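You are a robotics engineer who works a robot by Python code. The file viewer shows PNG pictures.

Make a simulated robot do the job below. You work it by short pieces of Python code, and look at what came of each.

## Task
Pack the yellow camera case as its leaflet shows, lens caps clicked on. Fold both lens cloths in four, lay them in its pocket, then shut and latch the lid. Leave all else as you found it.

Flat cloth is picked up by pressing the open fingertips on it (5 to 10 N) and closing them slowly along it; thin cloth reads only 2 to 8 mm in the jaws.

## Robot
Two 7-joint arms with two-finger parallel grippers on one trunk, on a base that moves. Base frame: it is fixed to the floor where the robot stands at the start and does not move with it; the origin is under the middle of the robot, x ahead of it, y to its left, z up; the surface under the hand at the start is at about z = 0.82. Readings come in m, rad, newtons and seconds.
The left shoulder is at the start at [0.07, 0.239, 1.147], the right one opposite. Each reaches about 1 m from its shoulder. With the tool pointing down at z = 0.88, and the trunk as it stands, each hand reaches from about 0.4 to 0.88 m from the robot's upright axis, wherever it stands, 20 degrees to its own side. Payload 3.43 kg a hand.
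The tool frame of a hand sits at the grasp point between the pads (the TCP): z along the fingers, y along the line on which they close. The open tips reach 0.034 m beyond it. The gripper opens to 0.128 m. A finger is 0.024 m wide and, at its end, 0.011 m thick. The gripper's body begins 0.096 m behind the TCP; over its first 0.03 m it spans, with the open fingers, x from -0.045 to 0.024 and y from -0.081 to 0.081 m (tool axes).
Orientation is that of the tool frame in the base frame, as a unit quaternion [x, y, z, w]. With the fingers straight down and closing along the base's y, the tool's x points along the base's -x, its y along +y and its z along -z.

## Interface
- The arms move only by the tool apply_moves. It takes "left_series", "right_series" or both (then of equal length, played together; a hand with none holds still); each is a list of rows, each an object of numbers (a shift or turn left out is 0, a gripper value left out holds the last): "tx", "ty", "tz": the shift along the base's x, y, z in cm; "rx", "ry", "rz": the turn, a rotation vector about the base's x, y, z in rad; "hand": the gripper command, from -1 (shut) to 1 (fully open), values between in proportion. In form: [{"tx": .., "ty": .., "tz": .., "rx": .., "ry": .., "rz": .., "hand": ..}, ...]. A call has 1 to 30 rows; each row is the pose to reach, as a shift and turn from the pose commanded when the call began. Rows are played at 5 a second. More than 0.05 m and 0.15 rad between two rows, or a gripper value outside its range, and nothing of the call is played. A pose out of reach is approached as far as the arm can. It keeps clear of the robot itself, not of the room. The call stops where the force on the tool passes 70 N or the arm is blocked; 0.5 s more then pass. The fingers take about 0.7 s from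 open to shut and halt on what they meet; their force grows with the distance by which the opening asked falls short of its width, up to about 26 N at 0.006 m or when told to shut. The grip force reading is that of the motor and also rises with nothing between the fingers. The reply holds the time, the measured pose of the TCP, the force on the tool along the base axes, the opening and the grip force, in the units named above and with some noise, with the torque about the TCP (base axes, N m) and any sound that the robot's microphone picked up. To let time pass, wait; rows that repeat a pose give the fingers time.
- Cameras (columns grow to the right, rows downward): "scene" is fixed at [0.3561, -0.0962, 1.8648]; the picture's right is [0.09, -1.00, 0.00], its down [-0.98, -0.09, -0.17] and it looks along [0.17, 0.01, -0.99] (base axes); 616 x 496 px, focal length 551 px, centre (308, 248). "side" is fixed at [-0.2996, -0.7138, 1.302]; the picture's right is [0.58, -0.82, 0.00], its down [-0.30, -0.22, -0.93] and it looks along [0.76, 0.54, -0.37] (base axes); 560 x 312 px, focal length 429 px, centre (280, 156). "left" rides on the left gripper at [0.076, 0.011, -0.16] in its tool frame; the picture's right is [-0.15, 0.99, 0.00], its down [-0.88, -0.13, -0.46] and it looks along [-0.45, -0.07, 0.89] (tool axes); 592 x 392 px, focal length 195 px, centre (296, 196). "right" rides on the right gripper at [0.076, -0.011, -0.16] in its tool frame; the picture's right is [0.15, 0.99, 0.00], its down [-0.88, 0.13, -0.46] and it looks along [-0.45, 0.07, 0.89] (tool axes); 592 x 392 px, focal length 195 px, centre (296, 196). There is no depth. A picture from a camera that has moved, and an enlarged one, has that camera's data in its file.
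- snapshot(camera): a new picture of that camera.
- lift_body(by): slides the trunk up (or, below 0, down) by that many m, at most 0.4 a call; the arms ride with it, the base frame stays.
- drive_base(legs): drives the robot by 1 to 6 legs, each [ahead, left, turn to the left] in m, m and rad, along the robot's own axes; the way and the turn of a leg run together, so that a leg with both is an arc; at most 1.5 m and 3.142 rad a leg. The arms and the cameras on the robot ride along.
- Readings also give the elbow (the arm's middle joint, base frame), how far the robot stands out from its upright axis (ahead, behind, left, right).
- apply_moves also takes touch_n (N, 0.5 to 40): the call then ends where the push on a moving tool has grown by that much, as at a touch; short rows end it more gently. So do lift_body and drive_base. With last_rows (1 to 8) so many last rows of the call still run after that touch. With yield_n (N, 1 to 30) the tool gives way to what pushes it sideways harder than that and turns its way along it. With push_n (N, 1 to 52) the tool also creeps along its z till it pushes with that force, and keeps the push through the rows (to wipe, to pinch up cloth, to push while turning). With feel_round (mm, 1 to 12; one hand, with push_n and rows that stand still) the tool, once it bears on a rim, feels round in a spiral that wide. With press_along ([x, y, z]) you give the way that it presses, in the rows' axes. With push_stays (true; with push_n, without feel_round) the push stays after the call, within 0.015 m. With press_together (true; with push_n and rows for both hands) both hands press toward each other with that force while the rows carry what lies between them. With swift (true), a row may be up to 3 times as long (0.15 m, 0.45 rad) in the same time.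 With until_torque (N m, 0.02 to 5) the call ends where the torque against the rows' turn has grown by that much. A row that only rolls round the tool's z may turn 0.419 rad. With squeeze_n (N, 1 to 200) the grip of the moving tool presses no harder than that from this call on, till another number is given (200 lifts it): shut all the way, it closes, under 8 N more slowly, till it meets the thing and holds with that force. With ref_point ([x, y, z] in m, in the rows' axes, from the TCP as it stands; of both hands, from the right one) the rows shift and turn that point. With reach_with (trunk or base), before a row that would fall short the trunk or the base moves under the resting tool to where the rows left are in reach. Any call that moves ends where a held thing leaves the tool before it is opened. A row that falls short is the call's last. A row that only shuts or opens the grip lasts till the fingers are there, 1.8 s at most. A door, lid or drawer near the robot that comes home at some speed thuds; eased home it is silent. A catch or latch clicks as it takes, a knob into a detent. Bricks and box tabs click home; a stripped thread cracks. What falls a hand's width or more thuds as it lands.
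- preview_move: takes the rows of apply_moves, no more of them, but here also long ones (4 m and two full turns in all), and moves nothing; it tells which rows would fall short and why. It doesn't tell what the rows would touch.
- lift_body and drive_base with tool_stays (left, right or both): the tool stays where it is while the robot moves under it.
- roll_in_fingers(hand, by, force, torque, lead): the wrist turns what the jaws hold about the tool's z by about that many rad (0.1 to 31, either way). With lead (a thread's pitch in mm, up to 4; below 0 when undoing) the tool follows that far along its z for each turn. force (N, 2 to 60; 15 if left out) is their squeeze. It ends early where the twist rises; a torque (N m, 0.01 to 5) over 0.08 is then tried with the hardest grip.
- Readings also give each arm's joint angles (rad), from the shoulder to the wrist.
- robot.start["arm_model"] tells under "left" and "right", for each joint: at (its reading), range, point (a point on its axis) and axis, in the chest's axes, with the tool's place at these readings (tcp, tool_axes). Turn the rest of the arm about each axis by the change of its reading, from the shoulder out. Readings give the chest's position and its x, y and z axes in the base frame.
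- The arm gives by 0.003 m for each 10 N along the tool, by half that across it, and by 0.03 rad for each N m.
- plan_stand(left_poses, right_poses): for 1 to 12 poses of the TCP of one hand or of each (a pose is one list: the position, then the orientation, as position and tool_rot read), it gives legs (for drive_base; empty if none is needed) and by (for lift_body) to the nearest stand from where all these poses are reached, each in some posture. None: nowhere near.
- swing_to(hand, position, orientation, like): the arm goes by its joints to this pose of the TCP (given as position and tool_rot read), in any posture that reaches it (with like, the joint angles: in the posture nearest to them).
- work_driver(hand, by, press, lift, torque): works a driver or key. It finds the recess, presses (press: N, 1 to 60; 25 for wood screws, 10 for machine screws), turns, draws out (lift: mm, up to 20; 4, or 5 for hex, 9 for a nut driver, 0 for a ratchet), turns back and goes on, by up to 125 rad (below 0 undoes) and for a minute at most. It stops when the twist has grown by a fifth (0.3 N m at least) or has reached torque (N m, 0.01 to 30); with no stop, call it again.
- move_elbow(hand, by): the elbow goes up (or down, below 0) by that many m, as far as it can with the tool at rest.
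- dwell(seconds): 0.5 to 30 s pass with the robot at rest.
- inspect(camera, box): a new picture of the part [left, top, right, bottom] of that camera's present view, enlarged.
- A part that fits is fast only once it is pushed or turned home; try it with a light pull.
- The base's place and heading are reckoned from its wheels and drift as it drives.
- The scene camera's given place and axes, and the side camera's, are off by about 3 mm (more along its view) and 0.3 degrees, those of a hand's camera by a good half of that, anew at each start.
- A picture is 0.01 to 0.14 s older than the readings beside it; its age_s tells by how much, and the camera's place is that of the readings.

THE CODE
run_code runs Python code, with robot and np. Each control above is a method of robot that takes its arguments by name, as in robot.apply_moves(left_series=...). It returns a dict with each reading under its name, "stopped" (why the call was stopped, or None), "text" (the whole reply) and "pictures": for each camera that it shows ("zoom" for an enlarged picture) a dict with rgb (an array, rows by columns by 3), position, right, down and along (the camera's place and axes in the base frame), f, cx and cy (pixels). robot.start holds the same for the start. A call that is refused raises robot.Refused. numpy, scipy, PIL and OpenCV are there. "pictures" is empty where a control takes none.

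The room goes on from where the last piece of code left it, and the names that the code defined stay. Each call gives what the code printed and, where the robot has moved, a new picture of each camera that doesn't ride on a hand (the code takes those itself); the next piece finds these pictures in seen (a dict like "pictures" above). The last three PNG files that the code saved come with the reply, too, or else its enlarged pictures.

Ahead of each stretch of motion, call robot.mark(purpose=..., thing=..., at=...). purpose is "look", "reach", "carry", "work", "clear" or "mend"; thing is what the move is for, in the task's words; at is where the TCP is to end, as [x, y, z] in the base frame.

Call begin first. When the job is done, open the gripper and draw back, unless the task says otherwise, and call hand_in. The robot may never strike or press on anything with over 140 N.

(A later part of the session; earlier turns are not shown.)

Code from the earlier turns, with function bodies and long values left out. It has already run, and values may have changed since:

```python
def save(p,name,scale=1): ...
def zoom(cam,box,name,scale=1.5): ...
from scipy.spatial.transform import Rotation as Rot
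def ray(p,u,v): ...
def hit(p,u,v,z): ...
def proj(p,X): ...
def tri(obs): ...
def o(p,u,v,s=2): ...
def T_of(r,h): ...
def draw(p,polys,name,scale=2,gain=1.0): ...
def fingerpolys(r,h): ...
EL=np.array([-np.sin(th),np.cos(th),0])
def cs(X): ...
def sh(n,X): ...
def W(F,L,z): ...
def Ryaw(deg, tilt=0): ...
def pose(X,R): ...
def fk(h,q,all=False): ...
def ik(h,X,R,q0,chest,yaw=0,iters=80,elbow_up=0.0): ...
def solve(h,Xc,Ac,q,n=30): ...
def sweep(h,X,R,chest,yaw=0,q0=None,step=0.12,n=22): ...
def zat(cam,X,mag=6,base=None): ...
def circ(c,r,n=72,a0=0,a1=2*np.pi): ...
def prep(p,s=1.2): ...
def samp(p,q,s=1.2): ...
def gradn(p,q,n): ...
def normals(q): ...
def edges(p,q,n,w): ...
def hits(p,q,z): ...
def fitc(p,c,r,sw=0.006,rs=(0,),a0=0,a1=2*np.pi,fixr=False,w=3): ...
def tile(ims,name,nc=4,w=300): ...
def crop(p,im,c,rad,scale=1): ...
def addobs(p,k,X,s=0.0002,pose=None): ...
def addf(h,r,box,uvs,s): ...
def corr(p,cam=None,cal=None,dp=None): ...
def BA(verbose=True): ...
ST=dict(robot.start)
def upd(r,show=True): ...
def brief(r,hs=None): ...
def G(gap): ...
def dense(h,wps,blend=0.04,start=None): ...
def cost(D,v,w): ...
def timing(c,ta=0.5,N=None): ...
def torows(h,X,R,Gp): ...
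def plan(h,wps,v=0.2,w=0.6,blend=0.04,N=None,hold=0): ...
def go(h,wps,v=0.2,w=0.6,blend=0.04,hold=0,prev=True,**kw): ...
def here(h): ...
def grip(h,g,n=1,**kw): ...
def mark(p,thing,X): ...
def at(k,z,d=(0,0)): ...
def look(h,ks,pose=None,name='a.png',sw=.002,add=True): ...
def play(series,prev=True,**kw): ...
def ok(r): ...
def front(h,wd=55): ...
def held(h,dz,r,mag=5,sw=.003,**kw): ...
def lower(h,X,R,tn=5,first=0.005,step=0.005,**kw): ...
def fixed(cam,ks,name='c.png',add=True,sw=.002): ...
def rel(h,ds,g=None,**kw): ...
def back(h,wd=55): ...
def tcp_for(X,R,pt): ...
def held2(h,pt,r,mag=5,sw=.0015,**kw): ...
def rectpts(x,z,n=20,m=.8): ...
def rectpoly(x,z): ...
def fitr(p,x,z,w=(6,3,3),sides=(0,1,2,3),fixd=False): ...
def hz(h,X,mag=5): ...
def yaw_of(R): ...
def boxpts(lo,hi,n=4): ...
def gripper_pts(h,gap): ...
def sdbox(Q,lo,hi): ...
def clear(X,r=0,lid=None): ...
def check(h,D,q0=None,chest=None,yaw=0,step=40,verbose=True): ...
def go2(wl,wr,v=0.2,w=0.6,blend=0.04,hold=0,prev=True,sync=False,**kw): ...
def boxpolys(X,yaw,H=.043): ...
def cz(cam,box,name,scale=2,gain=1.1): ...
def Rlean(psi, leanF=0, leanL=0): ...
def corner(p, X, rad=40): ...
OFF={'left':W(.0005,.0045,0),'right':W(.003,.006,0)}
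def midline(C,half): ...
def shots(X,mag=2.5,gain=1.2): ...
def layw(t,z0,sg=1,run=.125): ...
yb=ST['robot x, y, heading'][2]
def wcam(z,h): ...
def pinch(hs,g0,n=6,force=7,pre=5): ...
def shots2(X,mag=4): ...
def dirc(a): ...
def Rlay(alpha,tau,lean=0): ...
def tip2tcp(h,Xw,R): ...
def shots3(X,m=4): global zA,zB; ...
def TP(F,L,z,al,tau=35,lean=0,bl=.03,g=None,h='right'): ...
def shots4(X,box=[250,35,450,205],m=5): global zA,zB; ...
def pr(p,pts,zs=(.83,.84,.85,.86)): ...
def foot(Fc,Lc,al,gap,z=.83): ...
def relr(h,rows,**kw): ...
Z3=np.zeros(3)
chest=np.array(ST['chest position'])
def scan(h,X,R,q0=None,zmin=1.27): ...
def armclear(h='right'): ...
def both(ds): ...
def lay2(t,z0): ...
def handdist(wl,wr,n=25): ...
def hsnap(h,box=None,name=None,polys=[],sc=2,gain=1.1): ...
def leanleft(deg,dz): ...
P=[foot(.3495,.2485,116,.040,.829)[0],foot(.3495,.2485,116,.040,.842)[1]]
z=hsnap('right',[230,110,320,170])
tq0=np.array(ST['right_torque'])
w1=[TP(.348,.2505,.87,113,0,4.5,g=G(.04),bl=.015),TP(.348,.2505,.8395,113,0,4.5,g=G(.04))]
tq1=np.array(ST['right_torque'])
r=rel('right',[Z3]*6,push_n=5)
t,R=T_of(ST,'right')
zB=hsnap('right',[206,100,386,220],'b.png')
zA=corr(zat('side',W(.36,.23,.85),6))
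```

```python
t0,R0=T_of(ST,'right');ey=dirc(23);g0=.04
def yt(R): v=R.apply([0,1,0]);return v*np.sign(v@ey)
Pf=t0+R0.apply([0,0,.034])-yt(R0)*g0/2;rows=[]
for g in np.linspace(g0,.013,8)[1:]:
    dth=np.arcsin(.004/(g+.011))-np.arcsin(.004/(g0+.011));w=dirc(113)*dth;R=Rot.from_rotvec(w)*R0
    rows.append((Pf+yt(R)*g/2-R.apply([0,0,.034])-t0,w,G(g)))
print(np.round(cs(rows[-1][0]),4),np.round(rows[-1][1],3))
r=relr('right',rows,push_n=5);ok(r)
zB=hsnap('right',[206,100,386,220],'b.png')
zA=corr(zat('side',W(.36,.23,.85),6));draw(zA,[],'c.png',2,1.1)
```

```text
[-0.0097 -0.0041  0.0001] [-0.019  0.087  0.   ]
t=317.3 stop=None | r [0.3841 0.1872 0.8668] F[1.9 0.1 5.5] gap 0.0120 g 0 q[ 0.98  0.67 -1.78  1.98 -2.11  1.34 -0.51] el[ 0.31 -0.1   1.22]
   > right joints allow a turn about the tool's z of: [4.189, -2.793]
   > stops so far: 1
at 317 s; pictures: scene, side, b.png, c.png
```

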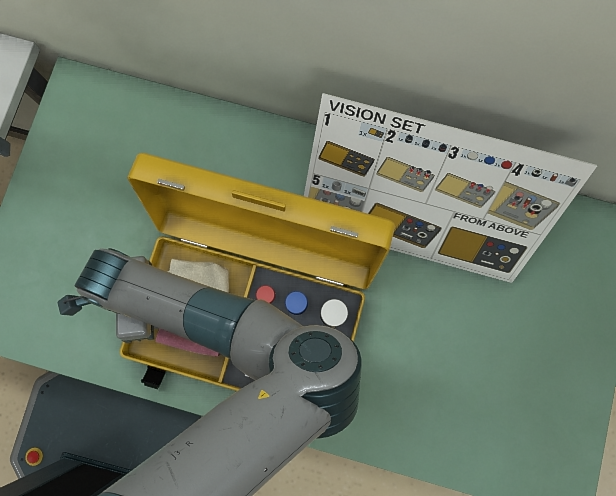

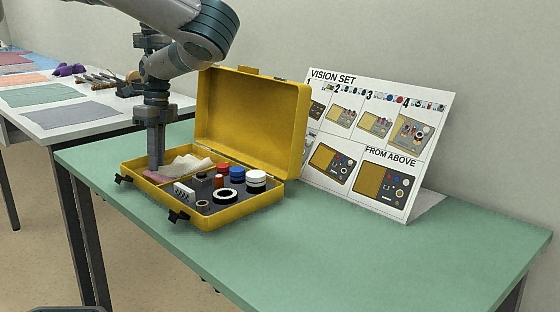

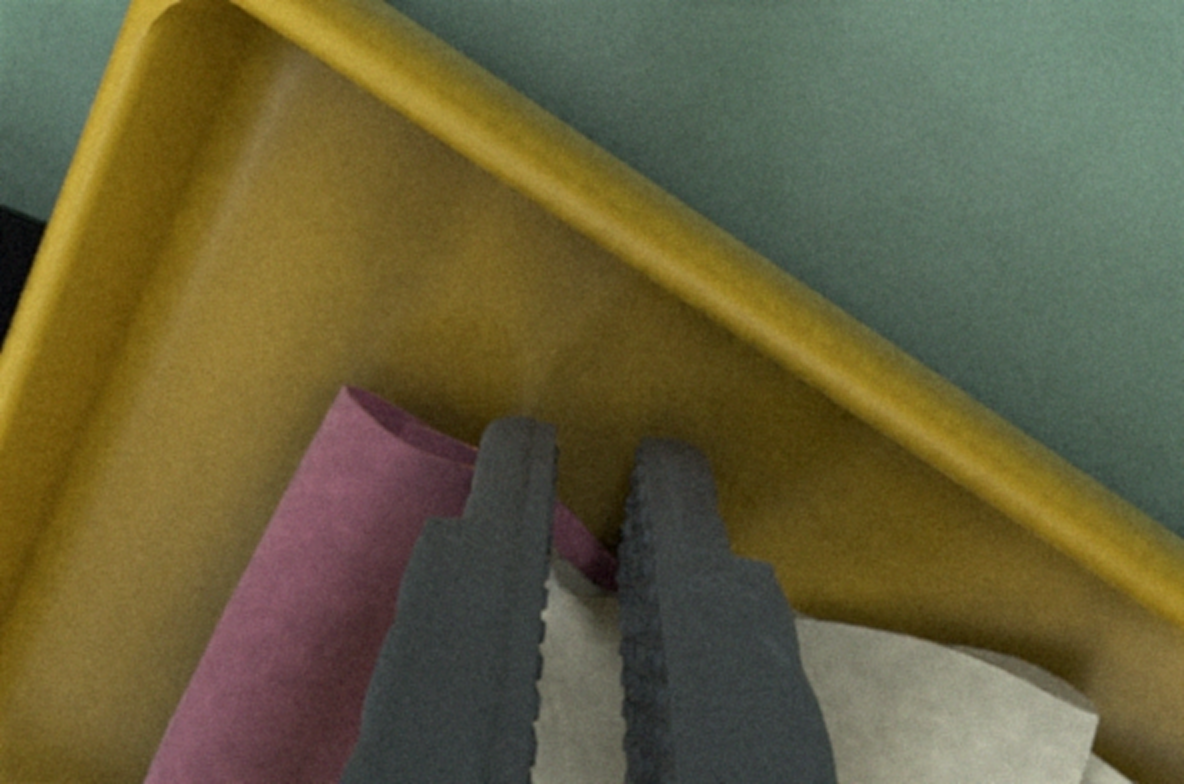

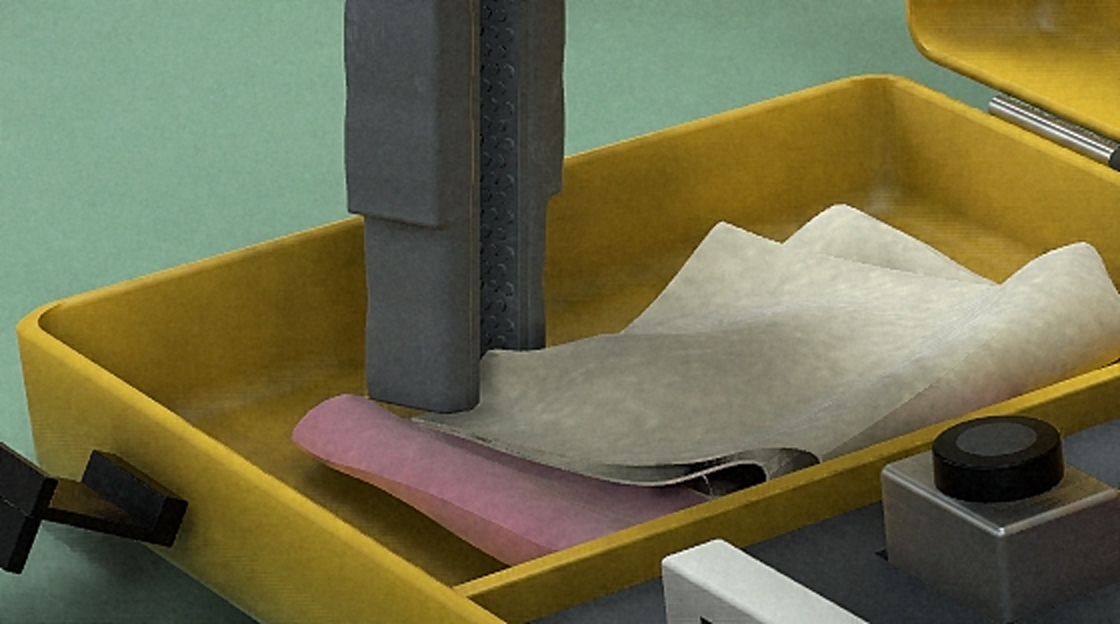

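```python
t,R=T_of(ST,'right')
w1=[(t+W(0,.001,.03),R,G(.014),.015),TP(.37,.235,.93,125,0,0,g=G(.085))]
mark('clear','beige lens cloth',w1[-1][0])
r=go('right',w1,v=.14);ok(r)
zB=hsnap('right',[196,100,406,250],'b.png')
zA=corr(zat('side',W(.37,.21,.86),5));draw(zA,[],'c.png',2,1.1)
```

```text
t=319.2 stop=None | r [0.4104 0.1685 0.9618] F[-0.3  0.4 -0.1] gap 0.0851 g 0 q[ 1.12  0.79 -1.74  2.21 -2.13  1.39 -0.65] el[ 0.31 -0.14  1.28]
   > right joints allow a turn about the tool's z of: [4.189, -2.618]
   > stops so far: 1
at 319 s; pictures: scene, side, b.png, c.png
```

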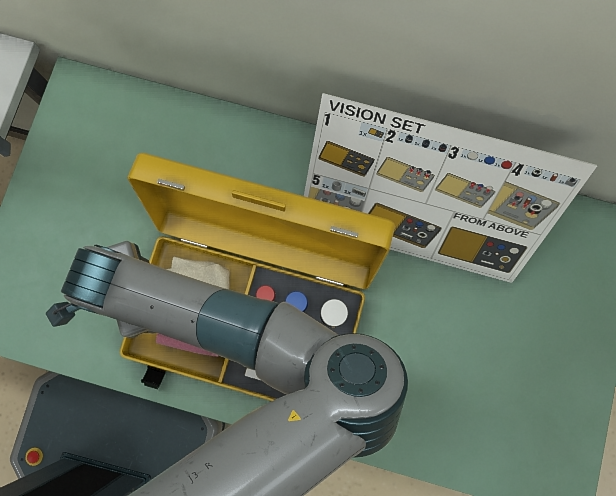

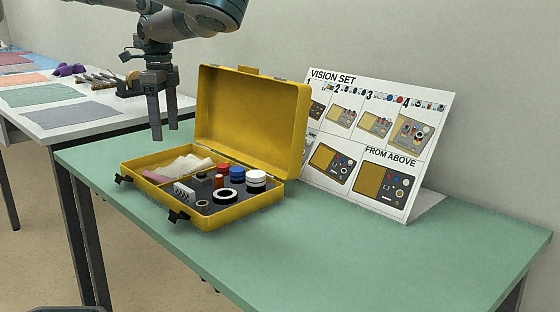

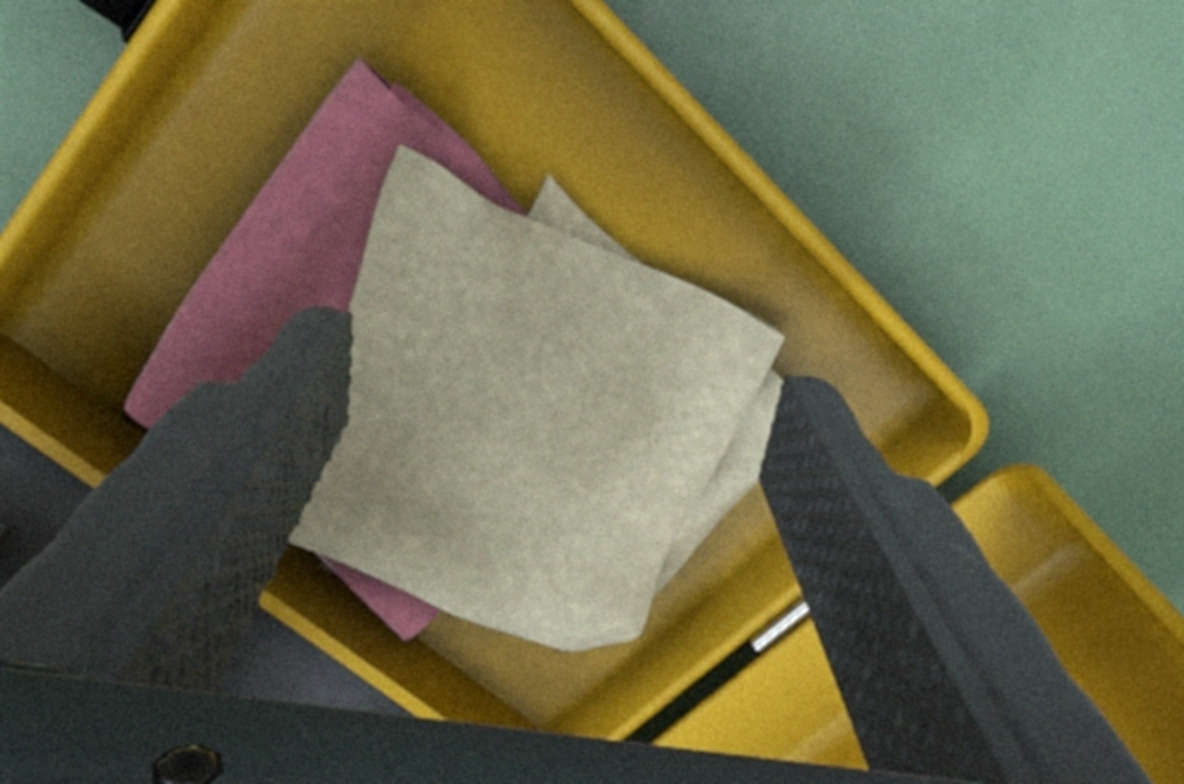

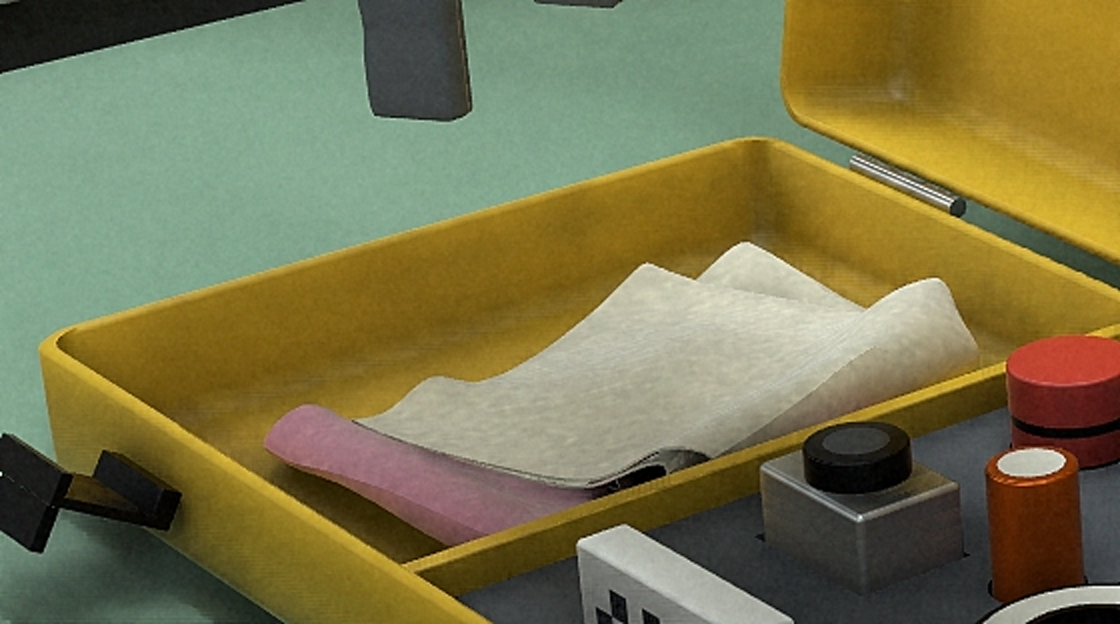

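```python
for nm,a,b in(('up corner',(400,145),(352,420)),('up crease end',(785,335),(645,263)),('pink ridge',(360,58),(266,440))):
    t_=tri([o(zB,*a),o(zA,*b)]);print(nm,np.round(cs(t_[0]),3),t_[1])
pr(zB,{'lowcorner':(550,175),'ridge end':(290,541),'pinkend':(410,640),'closed':(600,648),'pink closed':(128,412)},(.829,.836,.845))
zH=corr(zat('scene',W(.535,.09,1.09),6));draw(zH,[],'a.png',1.6,1.0)
zH2=corr(zat('side',W(.535,.09,1.09),6));draw(zH2,[],'b.png',2,1.0)
zH3=corr(zat('side',W(.24,-.04,.845),6));draw(zH3,[],'c.png',2,1.8)
```

```text
up corner [0.312 0.232 0.839] [0.8, 0.8]
up crease end [0.424 0.268 0.843] [0.7, 0.7]
pink ridge [0.291 0.241 0.837] [0.5, 0.5]
lowcorner [[0.348, 0.252], [0.347, 0.253], [0.346, 0.254]]
ridge end [[0.365, 0.108], [0.364, 0.113], [0.362, 0.118]]
pinkend [[0.418, 0.105], [0.416, 0.109], [0.413, 0.115]]
closed [[0.468, 0.148], [0.465, 0.151], [0.46, 0.156]]
pink closed [[0.301, 0.111], [0.302, 0.115], [0.302, 0.121]]
at 319 s; pictures: a.png, b.png, c.png
```

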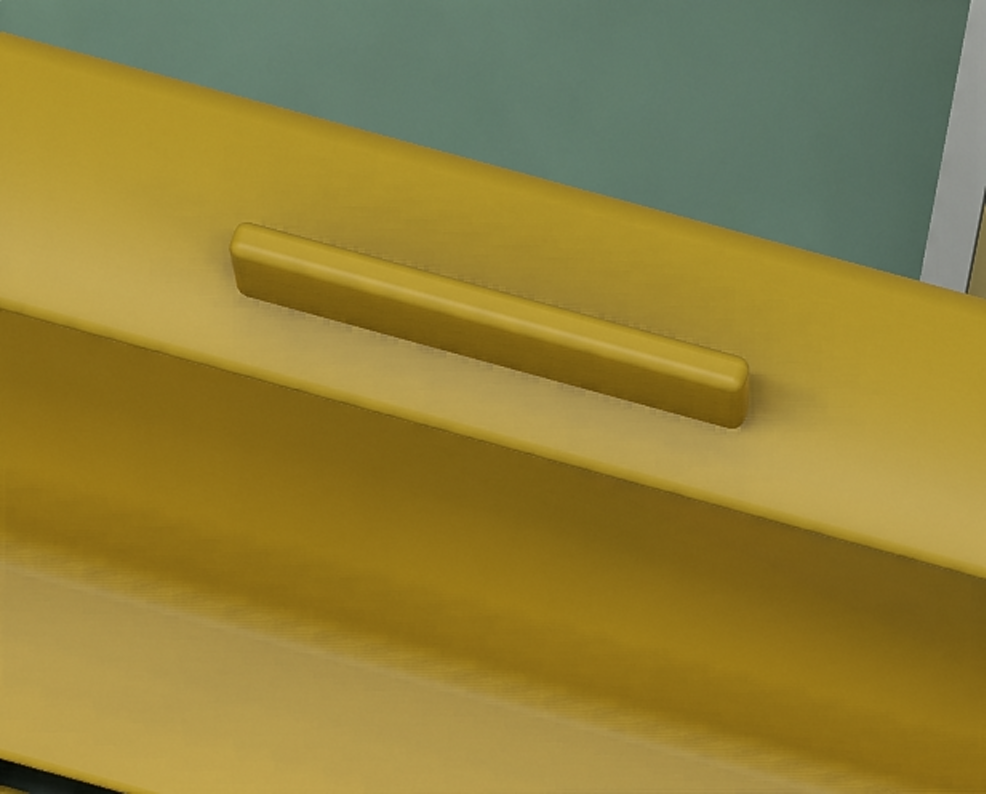

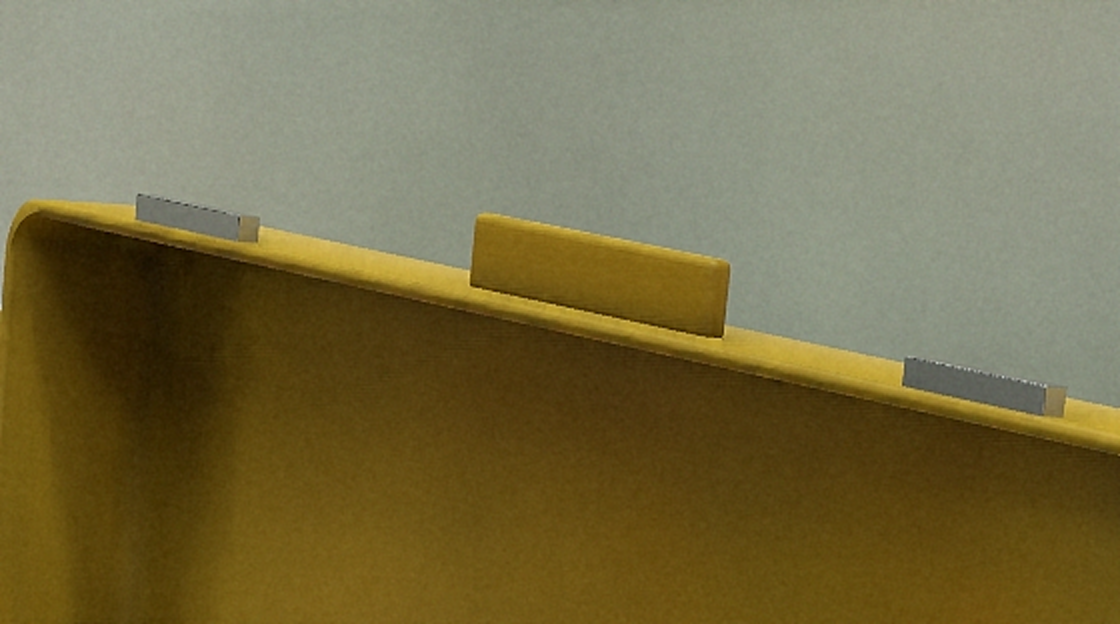

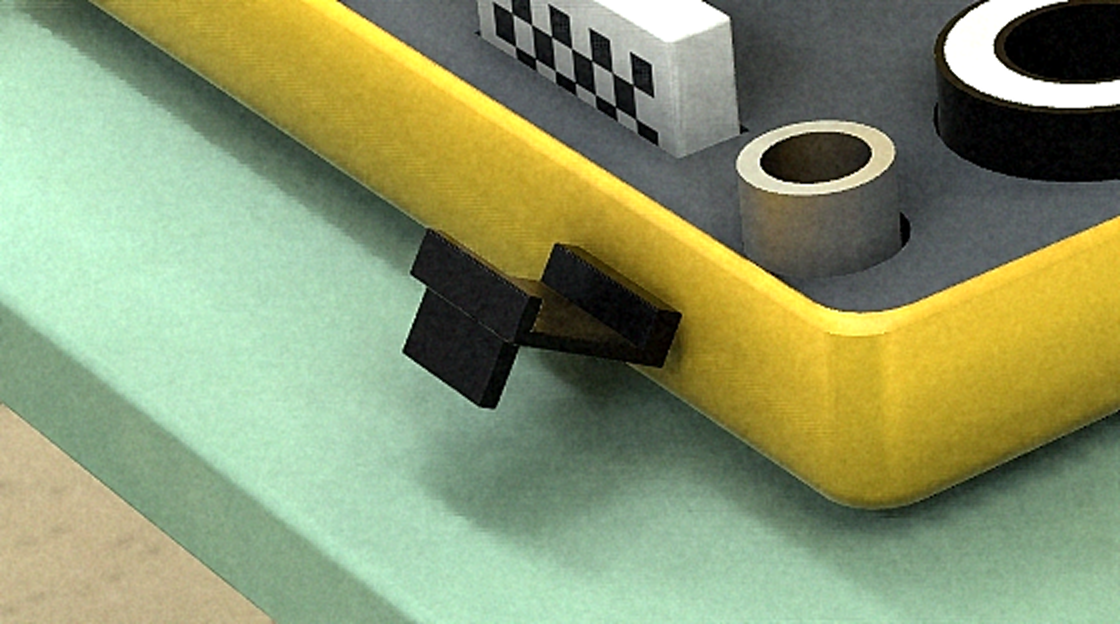

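```python
for nm,a,b in(('top FL',(232,247),(477,215)),('top FR',(741,388),(722,263)),('base FL',(240,292),(470,286)),('base FR',(741,428),(717,337)),('top BR',(749,360),(731,260))):
    t_=tri([o(zH,*a,s=1.6),o(zH2,*b)]);print(nm,np.round(cs(t_[0]),4),t_[1])
zS1=corr(zat('scene',W(.24,-.04,.845),12));draw(zS1,[],'a.png',1.6,2.0)
zS2=corr(zat('side',W(.235,-.04,.845),14));draw(zS2,[],'b.png',2,2.6)
zK=corr(zat('scene',W(.525,-.04,1.09),8));draw(zK,[],'c.png',1.6,1.0)
```

```text
top FL [0.54   0.1317 1.1046] [0.2, 0.2]
top FR [0.5402 0.0524 1.1044] [0.6, 0.6]
base FL [0.5371 0.1317 1.0895] [0.1, 0.1]
base FR [0.5378 0.0522 1.0893] [0.8, 0.8]
top BR [0.544  0.0529 1.1046] [0.1, 0.1]
at 319 s; pictures: a.png, b.png, c.png
```

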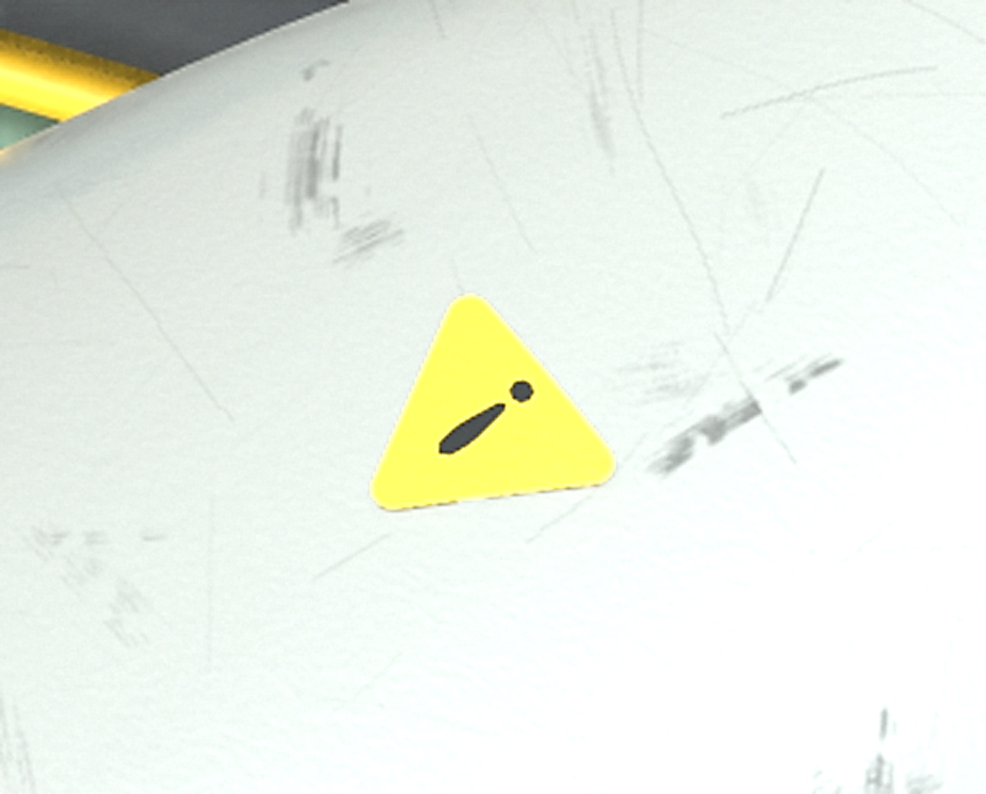

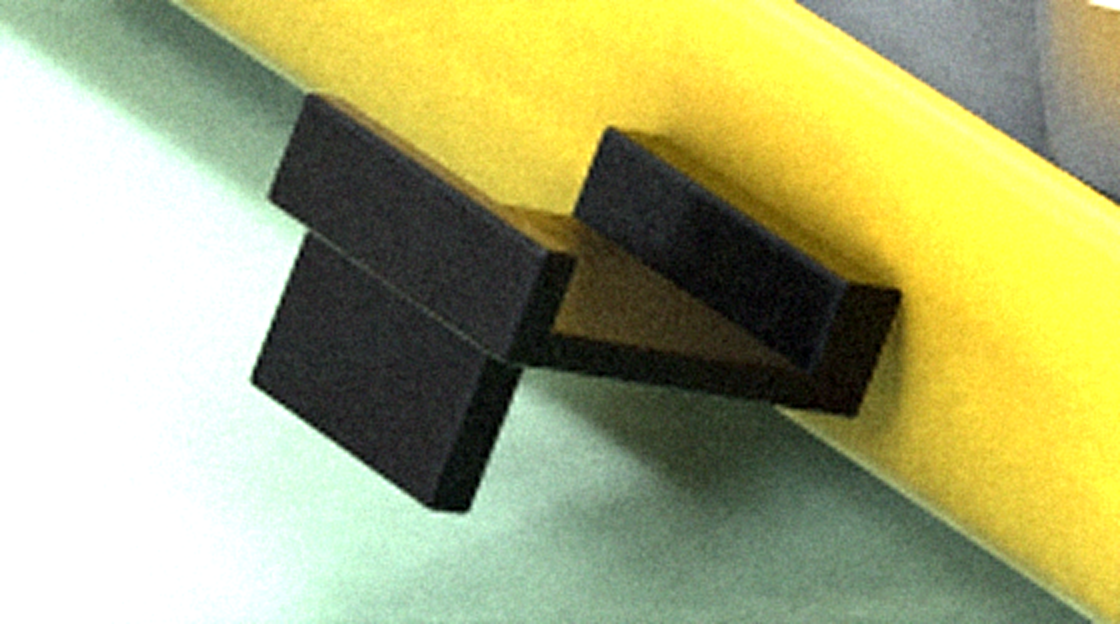

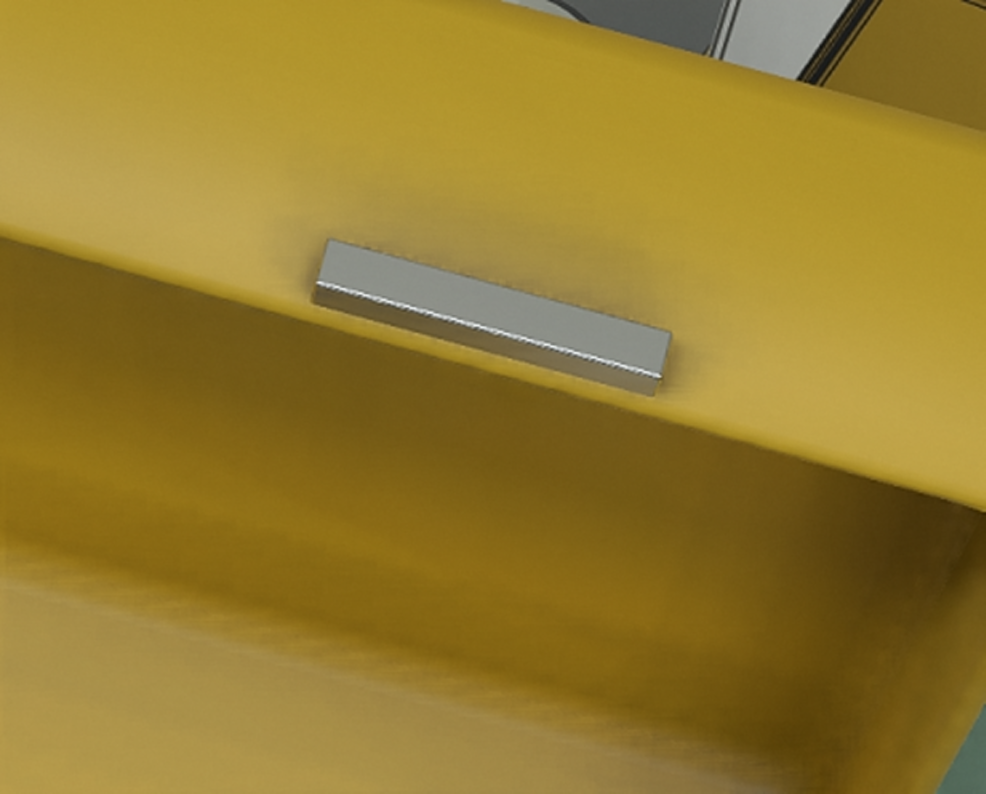

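```python
for nm,a,b in(('keeper topFL',(317,285),(905,358)),('keeper topFR',(661,378),(1047,385)),('keeper baseFR',(656,396),(1043,415)),('keeper topBR',(672,332),(1066,385))):
    t_=tri([o(zK,*a,s=1.6),o(zH2,*b)]);print(nm,np.round(cs(t_[0]),4),t_[1])
def hitL(p,u,v,L):
    A=hit(p,u,v,.8);C=np.array(p['position']);a,c=cs(A),cs(C);s=(L-c[1])/(a[1]-c[1]);return c+(a-c)*s
LP=dict(blockTB=(900,290),blockTF=(848,282),inner=(812,372),blockBB=(857,415),plateT=(555,333),plateB=(522,367),hookTF=(548,255),hookTB=(575,257),hookBF=(505,360))
for k,(u,v) in LP.items(): print(k,np.round(hitL(zS2,u/2,v/2,-.053),4))
for k,(u,v) in dict(tabBF=(437,508),tabBB=(468,511)).items(): print(k,np.round(hitL(zS2,u/2,v/2,-.05),4))
zg1=corr(zat('scene',W(.485,-.03,.862),8));draw(zg1,[],'a.png',1.6,1.0)
zg2=corr(zat('side',W(.485,-.05,.862),8));draw(zg2,[],'b.png',2,1.2)
zg3=corr(zat('scene',W(.24,.22,.845),10));draw(zg3,[],'c.png',1.6,2.0)
```

```text
keeper topFL [ 0.5272 -0.0177  1.0967] [0.1, 0.1]
keeper topFR [ 0.5272 -0.0573  1.0972] [0.0, 0.0]
keeper baseFR [ 0.5262 -0.0574  1.0915] [0.1, 0.1]
keeper topBR [ 0.5327 -0.0572  1.0963] [0.1, 0.1]
blockTB [ 0.2504 -0.053   0.8457]
blockTF [ 0.246  -0.053   0.8481]
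inner [ 0.2422 -0.053   0.8419]
blockBB [ 0.2457 -0.053   0.8368]
plateT [ 0.2213 -0.053   0.8538]
plateB [ 0.2183 -0.053   0.8521]
hookTF [ 0.2213 -0.053   0.8603]
hookTB [ 0.2235 -0.053   0.8593]
hookBF [ 0.217  -0.053   0.8532]
tabBF [ 0.2118 -0.05    0.8415]
tabBB [ 0.2143 -0.05    0.8403]
at 319 s; pictures: a.png, b.png, c.png
```

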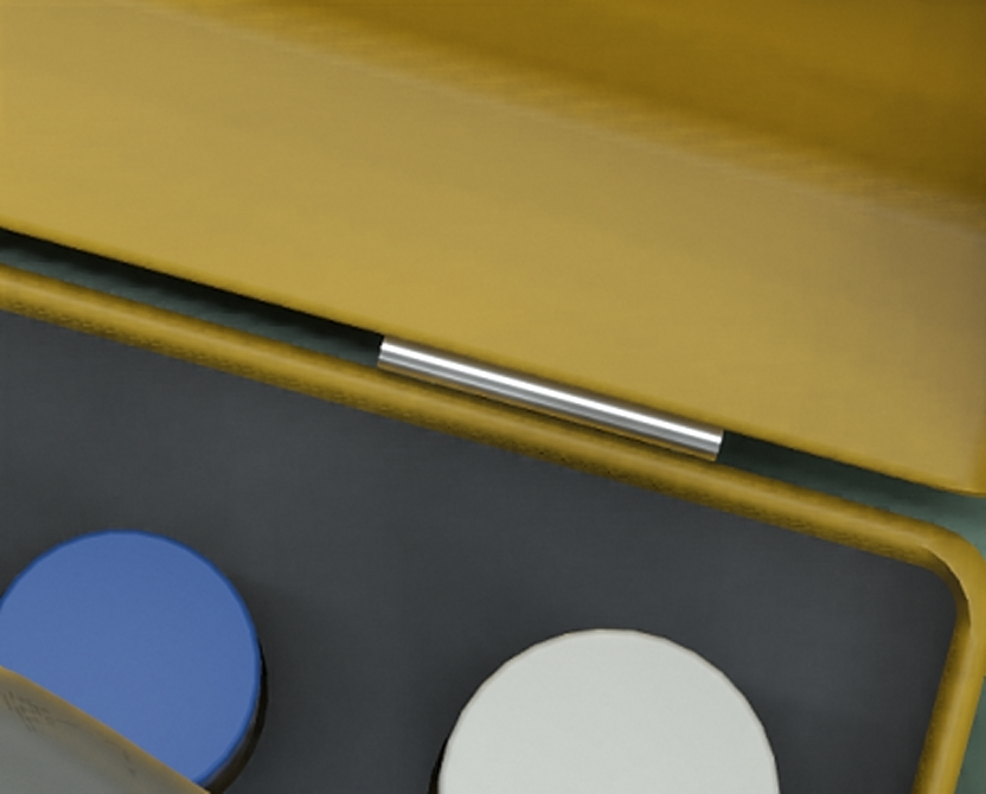

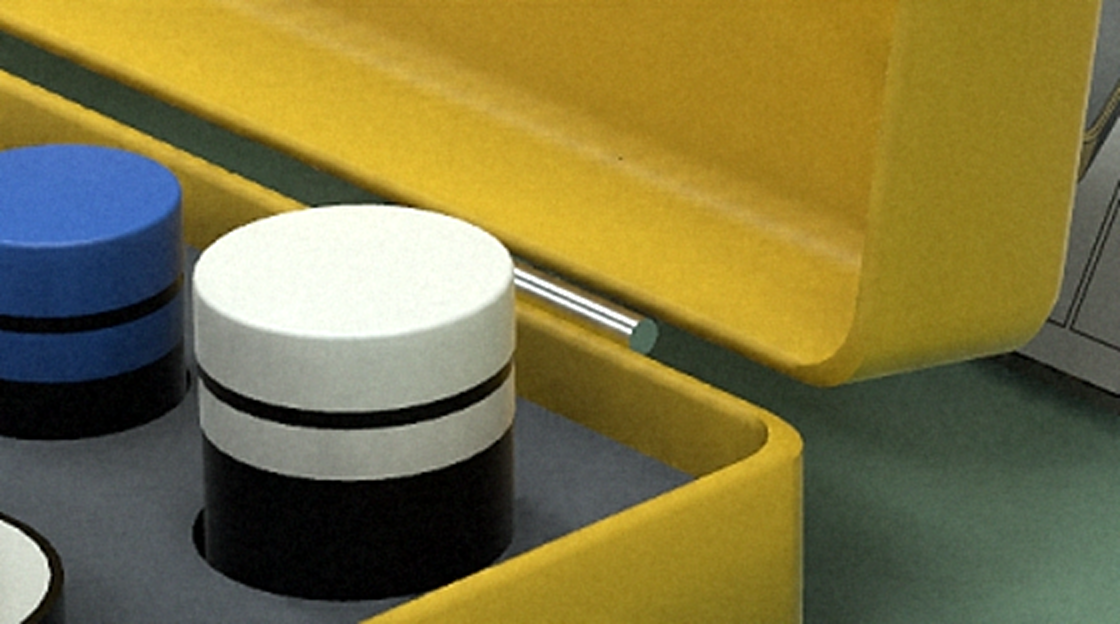

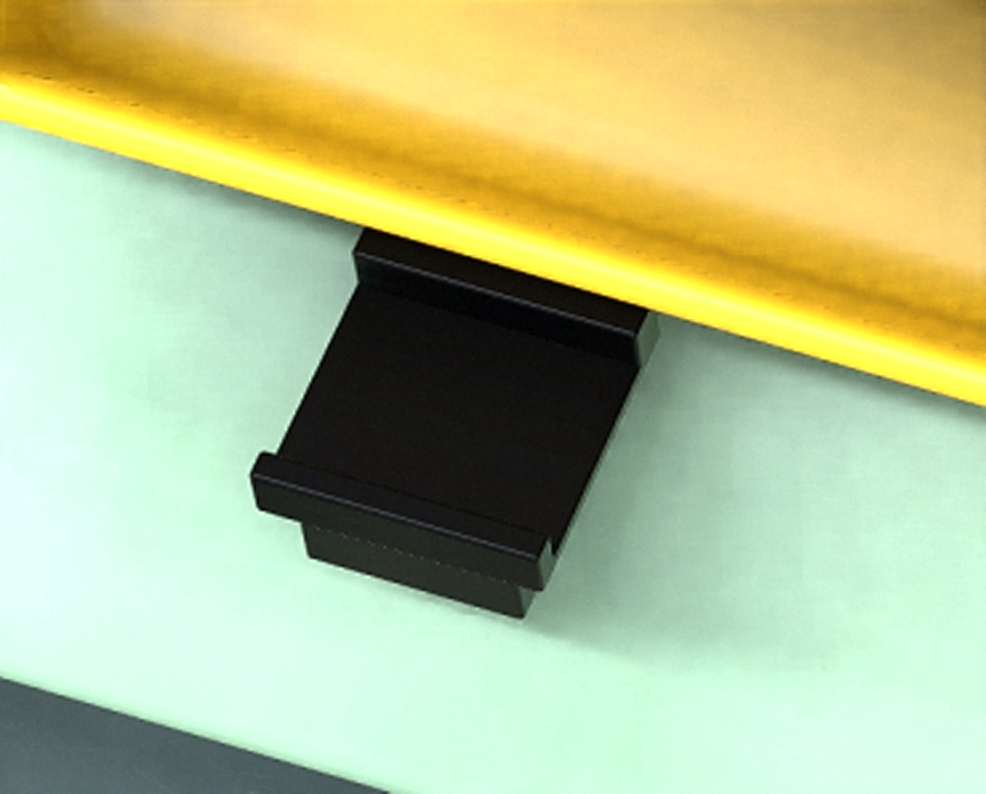

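```python
t_=tri([o(zg1,720,444,s=1.6),o(zg2,644,336)]);print('pin end',np.round(cs(t_[0]),4),t_[1])
zg4=corr(zat('side',W(.235,.222,.845),14));draw(zg4,[],'b.png',2,2.4)
zg5=corr(zat('side',W(.485,.22,.862),10));draw(zg5,[],'a.png',2,1.2)
for k,(u,v,z) in dict(hookTFL=(251,474,.860),hookTFR=(537,557,.860),tabL=(311,558,.841),tabR=(522,617,.841),blockTFL=(355,252,.848),blockTFR=(633,333,.848),rimA=(0,120,.859),rimB=(986,407,.859)).items(): print(k,np.round(cs(hit(zg3,u/1.6,v/1.6,z)),4))
```

```text
pin end [ 0.483  -0.0627  0.8625] [0.2, 0.2]
hookTFL [0.2222 0.2405 0.86  ]
hookTFR [0.2222 0.207  0.86  ]
tabL [0.2125 0.2361 0.841 ]
tabR [0.2127 0.2111 0.841 ]
blockTFL [0.2469 0.2401 0.848 ]
blockTFR [0.2468 0.207  0.848 ]
rimA [0.2513 0.2801 0.859 ]
rimB [0.2509 0.164  0.859 ]
at 319 s; pictures: b.png, a.png
```

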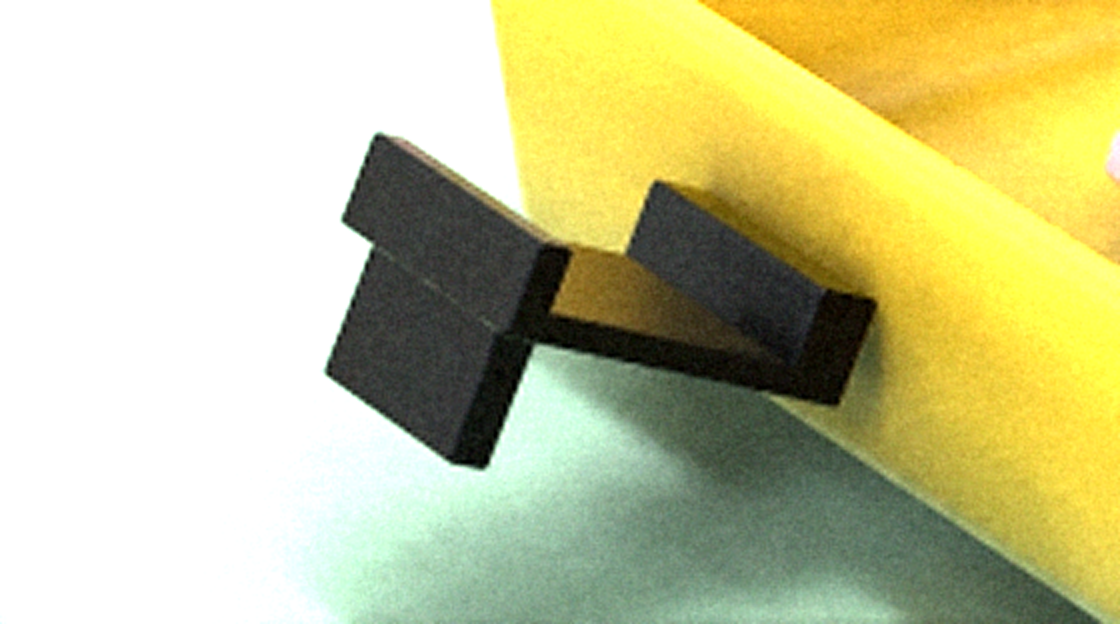

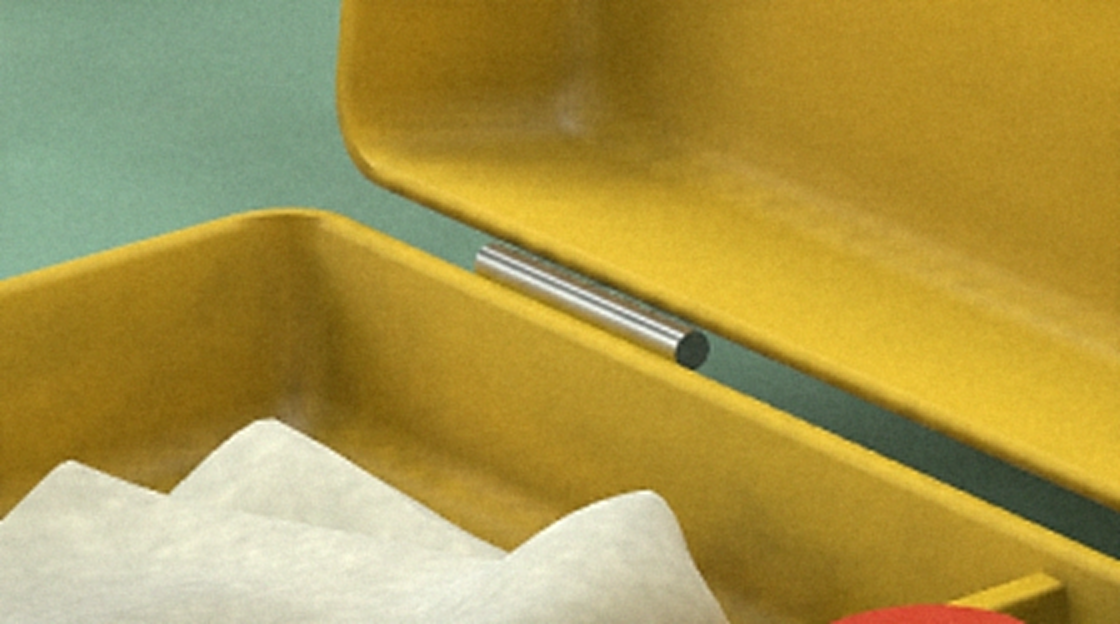

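```python
HF,HZ=.483,.8625
def lidpt(a,u,n,L=.092):
    a=np.radians(a);return W(HF-np.cos(a)*u+np.sin(a)*n,L,HZ+np.sin(a)*u+np.cos(a)*n)
def Rt(tilt,al=90):  # tilt>0: wrist toward the robot
    return Rot.from_rotvec(EL*np.radians(-tilt))*Rlay(al,0)
def best(h,X,R,ch=None,yaw=None):
    ch=chest if ch is None else ch;yaw=yb if yaw is None else yaw
    out=sweep(h,X,R,ch,yaw,ST[h+'_joint angles'])
    if not out: return None
    b_=max(out,key=lambda a:a[0]);return round(b_[0],2),b_[1]+1,np.round(b_[2],2),np.round(cs(b_[3][3]),2)
chest=np.array(ST['chest position'])
for al_ in(90,):
  for nm,Xw,tl_ in(('open',lidpt(100,.237,.016),-10),('60',lidpt(60,.237,.03),10),('30',lidpt(30,.237,.03),25),('shut45',W(.235,.092,.89),45),('shut35',W(.235,.092,.89),35),('latchL30',W(.205,.2237,.83),30),('latchL25',W(.205,.2237,.83),25),('latchLend',W(.222,.2237,.865),25),('latchR30',W(.205,-.0375,.83),30),('latchRend',W(.222,-.0375,.865),30)):
    R=Rt(tl_,al_);print(al_,nm,best('right',tip2tcp('right',Xw,R),R))
for L_,ln in((.22,0),(.22,15),(.18,20),(.14,25)):
    R=Rlean(-100,0,ln);print('left',L_,ln,best('left',tip2tcp('left',W(.37,L_,.911),R),R))
```

```text
90 open (np.float64(0.58), 6, array([ 1.67,  0.87, -1.92,  1.65, -1.4 ,  1.42, -0.81]), array([ 0.34, -0.11,  1.45]))
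90 60 (np.float64(0.08), 4, array([ 0.43,  1.  , -0.43,  2.43, -2.04,  1.91, -0.56]), array([ 0.17, -0.16,  1.22]))
90 30 (np.float64(-0.19), 4, array([-0.42,  0.84, -0.05,  2.7 , -2.68,  1.64, -0.79]), array([-0.05, -0.13,  1.15]))
90 shut45 (np.float64(-0.68), 3, array([ 1.02,  0.31, -3.24,  2.37, -3.5 ,  2.12,  1.43]), array([0.37, 0.07, 1.19]))
90 shut35 (np.float64(-0.43), 5, array([-0.84,  0.77, -0.2 ,  2.45, -3.29,  0.99, -0.68]), array([-0.17, -0.11,  1.19]))
90 latchL30 (np.float64(-0.31), 5, array([ 1.01,  0.21, -2.85,  2.34, -3.17,  1.82,  1.23]), array([0.37, 0.12, 1.18]))
90 latchL25 (np.float64(-0.28), 5, array([ 1.05,  0.28, -2.79,  2.37, -3.14,  1.7 ,  1.16]), array([0.38, 0.09, 1.19]))
90 latchLend (np.float64(-0.24), 5, array([ 1.13,  0.29, -2.78,  2.46, -3.11,  1.72,  1.14]), array([0.4 , 0.09, 1.22]))
90 latchR30 (np.float64(-0.52), 5, array([-1.01,  1.14, -0.17,  2.16, -3.38,  0.63, -0.2 ]), array([-0.1, -0.2,  1.3]))
90 latchRend (np.float64(-0.55), 5, array([-1.07,  1.3 , -0.15,  2.24, -3.41,  0.7 , -0.04]), array([-0.05, -0.22,  1.34]))
left 0.22 0 (np.float64(0.21), 2, array([ 0.94, -0.2 , -1.57,  1.45,  0.95, -1.62,  0.04]), array([0.36, 0.56, 1.18]))
left 0.22 15 (np.float64(0.37), 2, array([ 0.94, -0.03, -1.59,  1.64,  0.93, -1.36,  0.07]), array([0.36, 0.63, 1.17]))
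left 0.18 20 (np.float64(0.33), 2, array([ 0.92, -0.07, -1.57,  1.58,  0.91, -1.27,  0.05]), array([0.36, 0.61, 1.17]))
left 0.14 25 (np.float64(0.29), 2, array([ 0.89, -0.12, -1.56,  1.51,  0.89, -1.18,  0.02]), array([0.35, 0.6 , 1.16]))
at 319 s; pictures: none, as the robot has not moved
```

```python
import itertools,time
cb=cs(chest);print('chest',np.round(cb,3))
PR=[(lidpt(100,.237,.016),-5),(lidpt(60,.237,.03),12),(W(.235,.092,.89),42),(W(.205,.2237,.83),30),(W(.222,.2237,.865),30),(W(.205,-.0375,.83),30),(W(.222,-.0375,.865),30)]
def mg(h,X,R,ch,yaw):
    out=sweep(h,X,R,ch,yaw,[1.1,.6,-1.6,1.7,-2.,1.2,-.3] if h=='right' else ST['left_joint angles'],step=.25,n=8)
    out=[a for a in out if a[2][3]>.45]
    return max([a[0] for a in out]) if out else -9
t0=time.time();res=[]
for dF,dL,dz in itertools.product((-.12,-.17,-.22),(0,-.1,-.2),(0,-.1)):
    ch=chest+W(dF,dL,dz)
    m=[mg('right',tip2tcp('right',X,Rt(t_)),Rt(t_),ch,yb) for X,t_ in PR]
    R=Rlean(-100,-10,15);ml=mg('left',tip2tcp('left',W(.35,.17,.911),R),R,ch,yb)
    print(dF,dL,dz,np.round(m,2),round(ml,2))
print(time.time()-t0)
```

```text
chest [-0.042  0.425  1.425]
-0.12 0 0 [ 0.62  0.41 -0.49 -0.23 -0.2  -0.21 -0.14] 0.24
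-0.12 0 -0.1 [ 0.51  0.39 -0.34 -0.16 -0.08 -0.25 -0.04] 0.25
-0.12 -0.1 0 [ 0.63  0.38 -0.36 -0.04 -0.   -0.23 -0.15] 0.48
-0.12 -0.1 -0.1 [ 0.53  0.36 -0.34  0.08  0.03 -0.12 -0.01] 0.48
-0.12 -0.2 0 [ 0.63  0.42 -0.16  0.13  0.16 -0.34 -0.27] 0.71
-0.12 -0.2 -0.1 [ 0.56  0.4  -0.04  0.24  0.2  -0.22 -0.12] 0.57
-0.17 0 0 [ 0.59  0.57 -0.35 -0.19 -0.14 -0.01  0.07] 0.21
-0.17 0 -0.1 [ 0.5   0.55 -0.19 -0.08  0.01  0.03  0.13] 0.23
-0.17 -0.1 0 [ 0.6   0.54 -0.33 -0.02  0.04 -0.11 -0.03] 0.45
-0.17 -0.1 -0.1 [ 0.52  0.52 -0.28  0.13  0.12  0.02  0.1 ] 0.47
-0.17 -0.2 0 [ 0.59  0.58 -0.15  0.15  0.18 -0.24 -0.17] 0.68
-0.17 -0.2 -0.1 [ 0.54  0.56 -0.01  0.28  0.28 -0.11 -0.  ] 0.7
-0.22 0 0 [-9.    0.75 -0.23 -0.13 -0.06  0.14  0.21] 0.15
-0.22 0 -0.1 [-9.    0.69 -0.07  0.01  0.11  0.23  0.33] 0.2
-0.22 -0.1 0 [ 0.45  0.71 -0.3   0.03  0.09 -0.01  0.06] 0.41
-0.22 -0.1 -0.1 [ 0.44  0.68 -0.2   0.17  0.23  0.12  0.21] 0.45
-0.22 -0.2 0 [-9.    0.69 -0.12  0.16  0.22 -0.16 -0.08] 0.64
-0.22 -0.2 -0.1 [-9.    0.67  0.02  0.31  0.38 -0.01  0.09] 0.67
1.4165666103363037
at 319 s; pictures: none, as the robot has not moved
```

```python
PR=[(lidpt(100,.237,.016),0),(lidpt(60,.237,.03),15),(lidpt(30,.237,.03),28),(W(.235,.092,.89),40),(W(.205,.2237,.83),30),(W(.222,.2237,.865),30),(W(.205,-.0375,.83),30),(W(.222,-.0375,.865),30)]
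for dF,dL,dz in itertools.product((-.17,-.22,-.27),(-.1,-.2,-.3),(-.2,-.28)):
    ch=chest+W(dF,dL,dz)
    m=[mg('right',tip2tcp('right',X,Rt(t_)),Rt(t_),ch,yb) for X,t_ in PR]
    R=Rlean(-100,-10,10);ml=mg('left',tip2tcp('left',W(.35,.17,.911),R),R,ch,yb)
    print(dF,dL,dz,np.round(m,2),round(ml,2))
```

```text
-0.17 -0.1 -0.2 [ 0.48  0.52 -0.01 -0.21 -0.03 -0.04 -0.05 -0.06] 0.42
-0.17 -0.1 -0.28 [ 0.4   0.55  0.04 -0.3  -0.13 -0.11 -0.16 -0.14] 0.42
-0.17 -0.2 -0.2 [ 0.48  0.57  0.05 -0.14  0.15  0.13 -0.13 -0.14] 0.65
-0.17 -0.2 -0.28 [ 0.42  0.58  0.09 -0.22  0.06  0.07 -0.24 -0.22] 0.65
-0.17 -0.3 -0.2 [ 0.46  0.67  0.19  0.02  0.27  0.29 -0.1  -0.11] 0.54
-0.17 -0.3 -0.28 [ 0.37  0.62  0.22 -0.05  0.27  0.31 -0.21 -0.19] 0.54
-0.22 -0.1 -0.2 [ 0.42  0.63  0.14 -0.08  0.08  0.08  0.06  0.06] 0.4
-0.22 -0.1 -0.28 [-9.    0.57  0.18 -0.15 -0.01  0.02 -0.03 -0.01] 0.4
-0.22 -0.2 -0.2 [ 0.4   0.66  0.19 -0.02  0.24  0.24 -0.   -0.01] 0.63
-0.22 -0.2 -0.28 [-9.    0.59  0.23 -0.09  0.16  0.18 -0.1  -0.08] 0.63
-0.22 -0.3 -0.2 [-9.    0.69  0.32  0.13  0.37  0.39  0.02  0.02] 0.71
-0.22 -0.3 -0.28 [-9.    0.6   0.35  0.06  0.35  0.37 -0.07 -0.05] 0.71
-0.27 -0.1 -0.2 [-9.    0.61  0.3   0.06  0.21  0.21  0.19  0.19] 0.36
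-0.27 -0.1 -0.28 [-9.    0.59  0.34 -0.01  0.12  0.15  0.1   0.13] 0.37
-0.27 -0.2 -0.2 [-9.    0.64  0.34  0.11  0.35  0.36  0.13  0.13] 0.59
-0.27 -0.2 -0.28 [-9.    0.6   0.38  0.05  0.28  0.3   0.04  0.07] 0.6
-0.27 -0.3 -0.2 [-9.    0.66  0.46  0.24  0.41  0.42  0.15  0.15] 0.78
-0.27 -0.3 -0.28 [-9.    0.6   0.49  0.18  0.42  0.44  0.06  0.09] 0.76
at 319 s; pictures: none, as the robot has not moved
```

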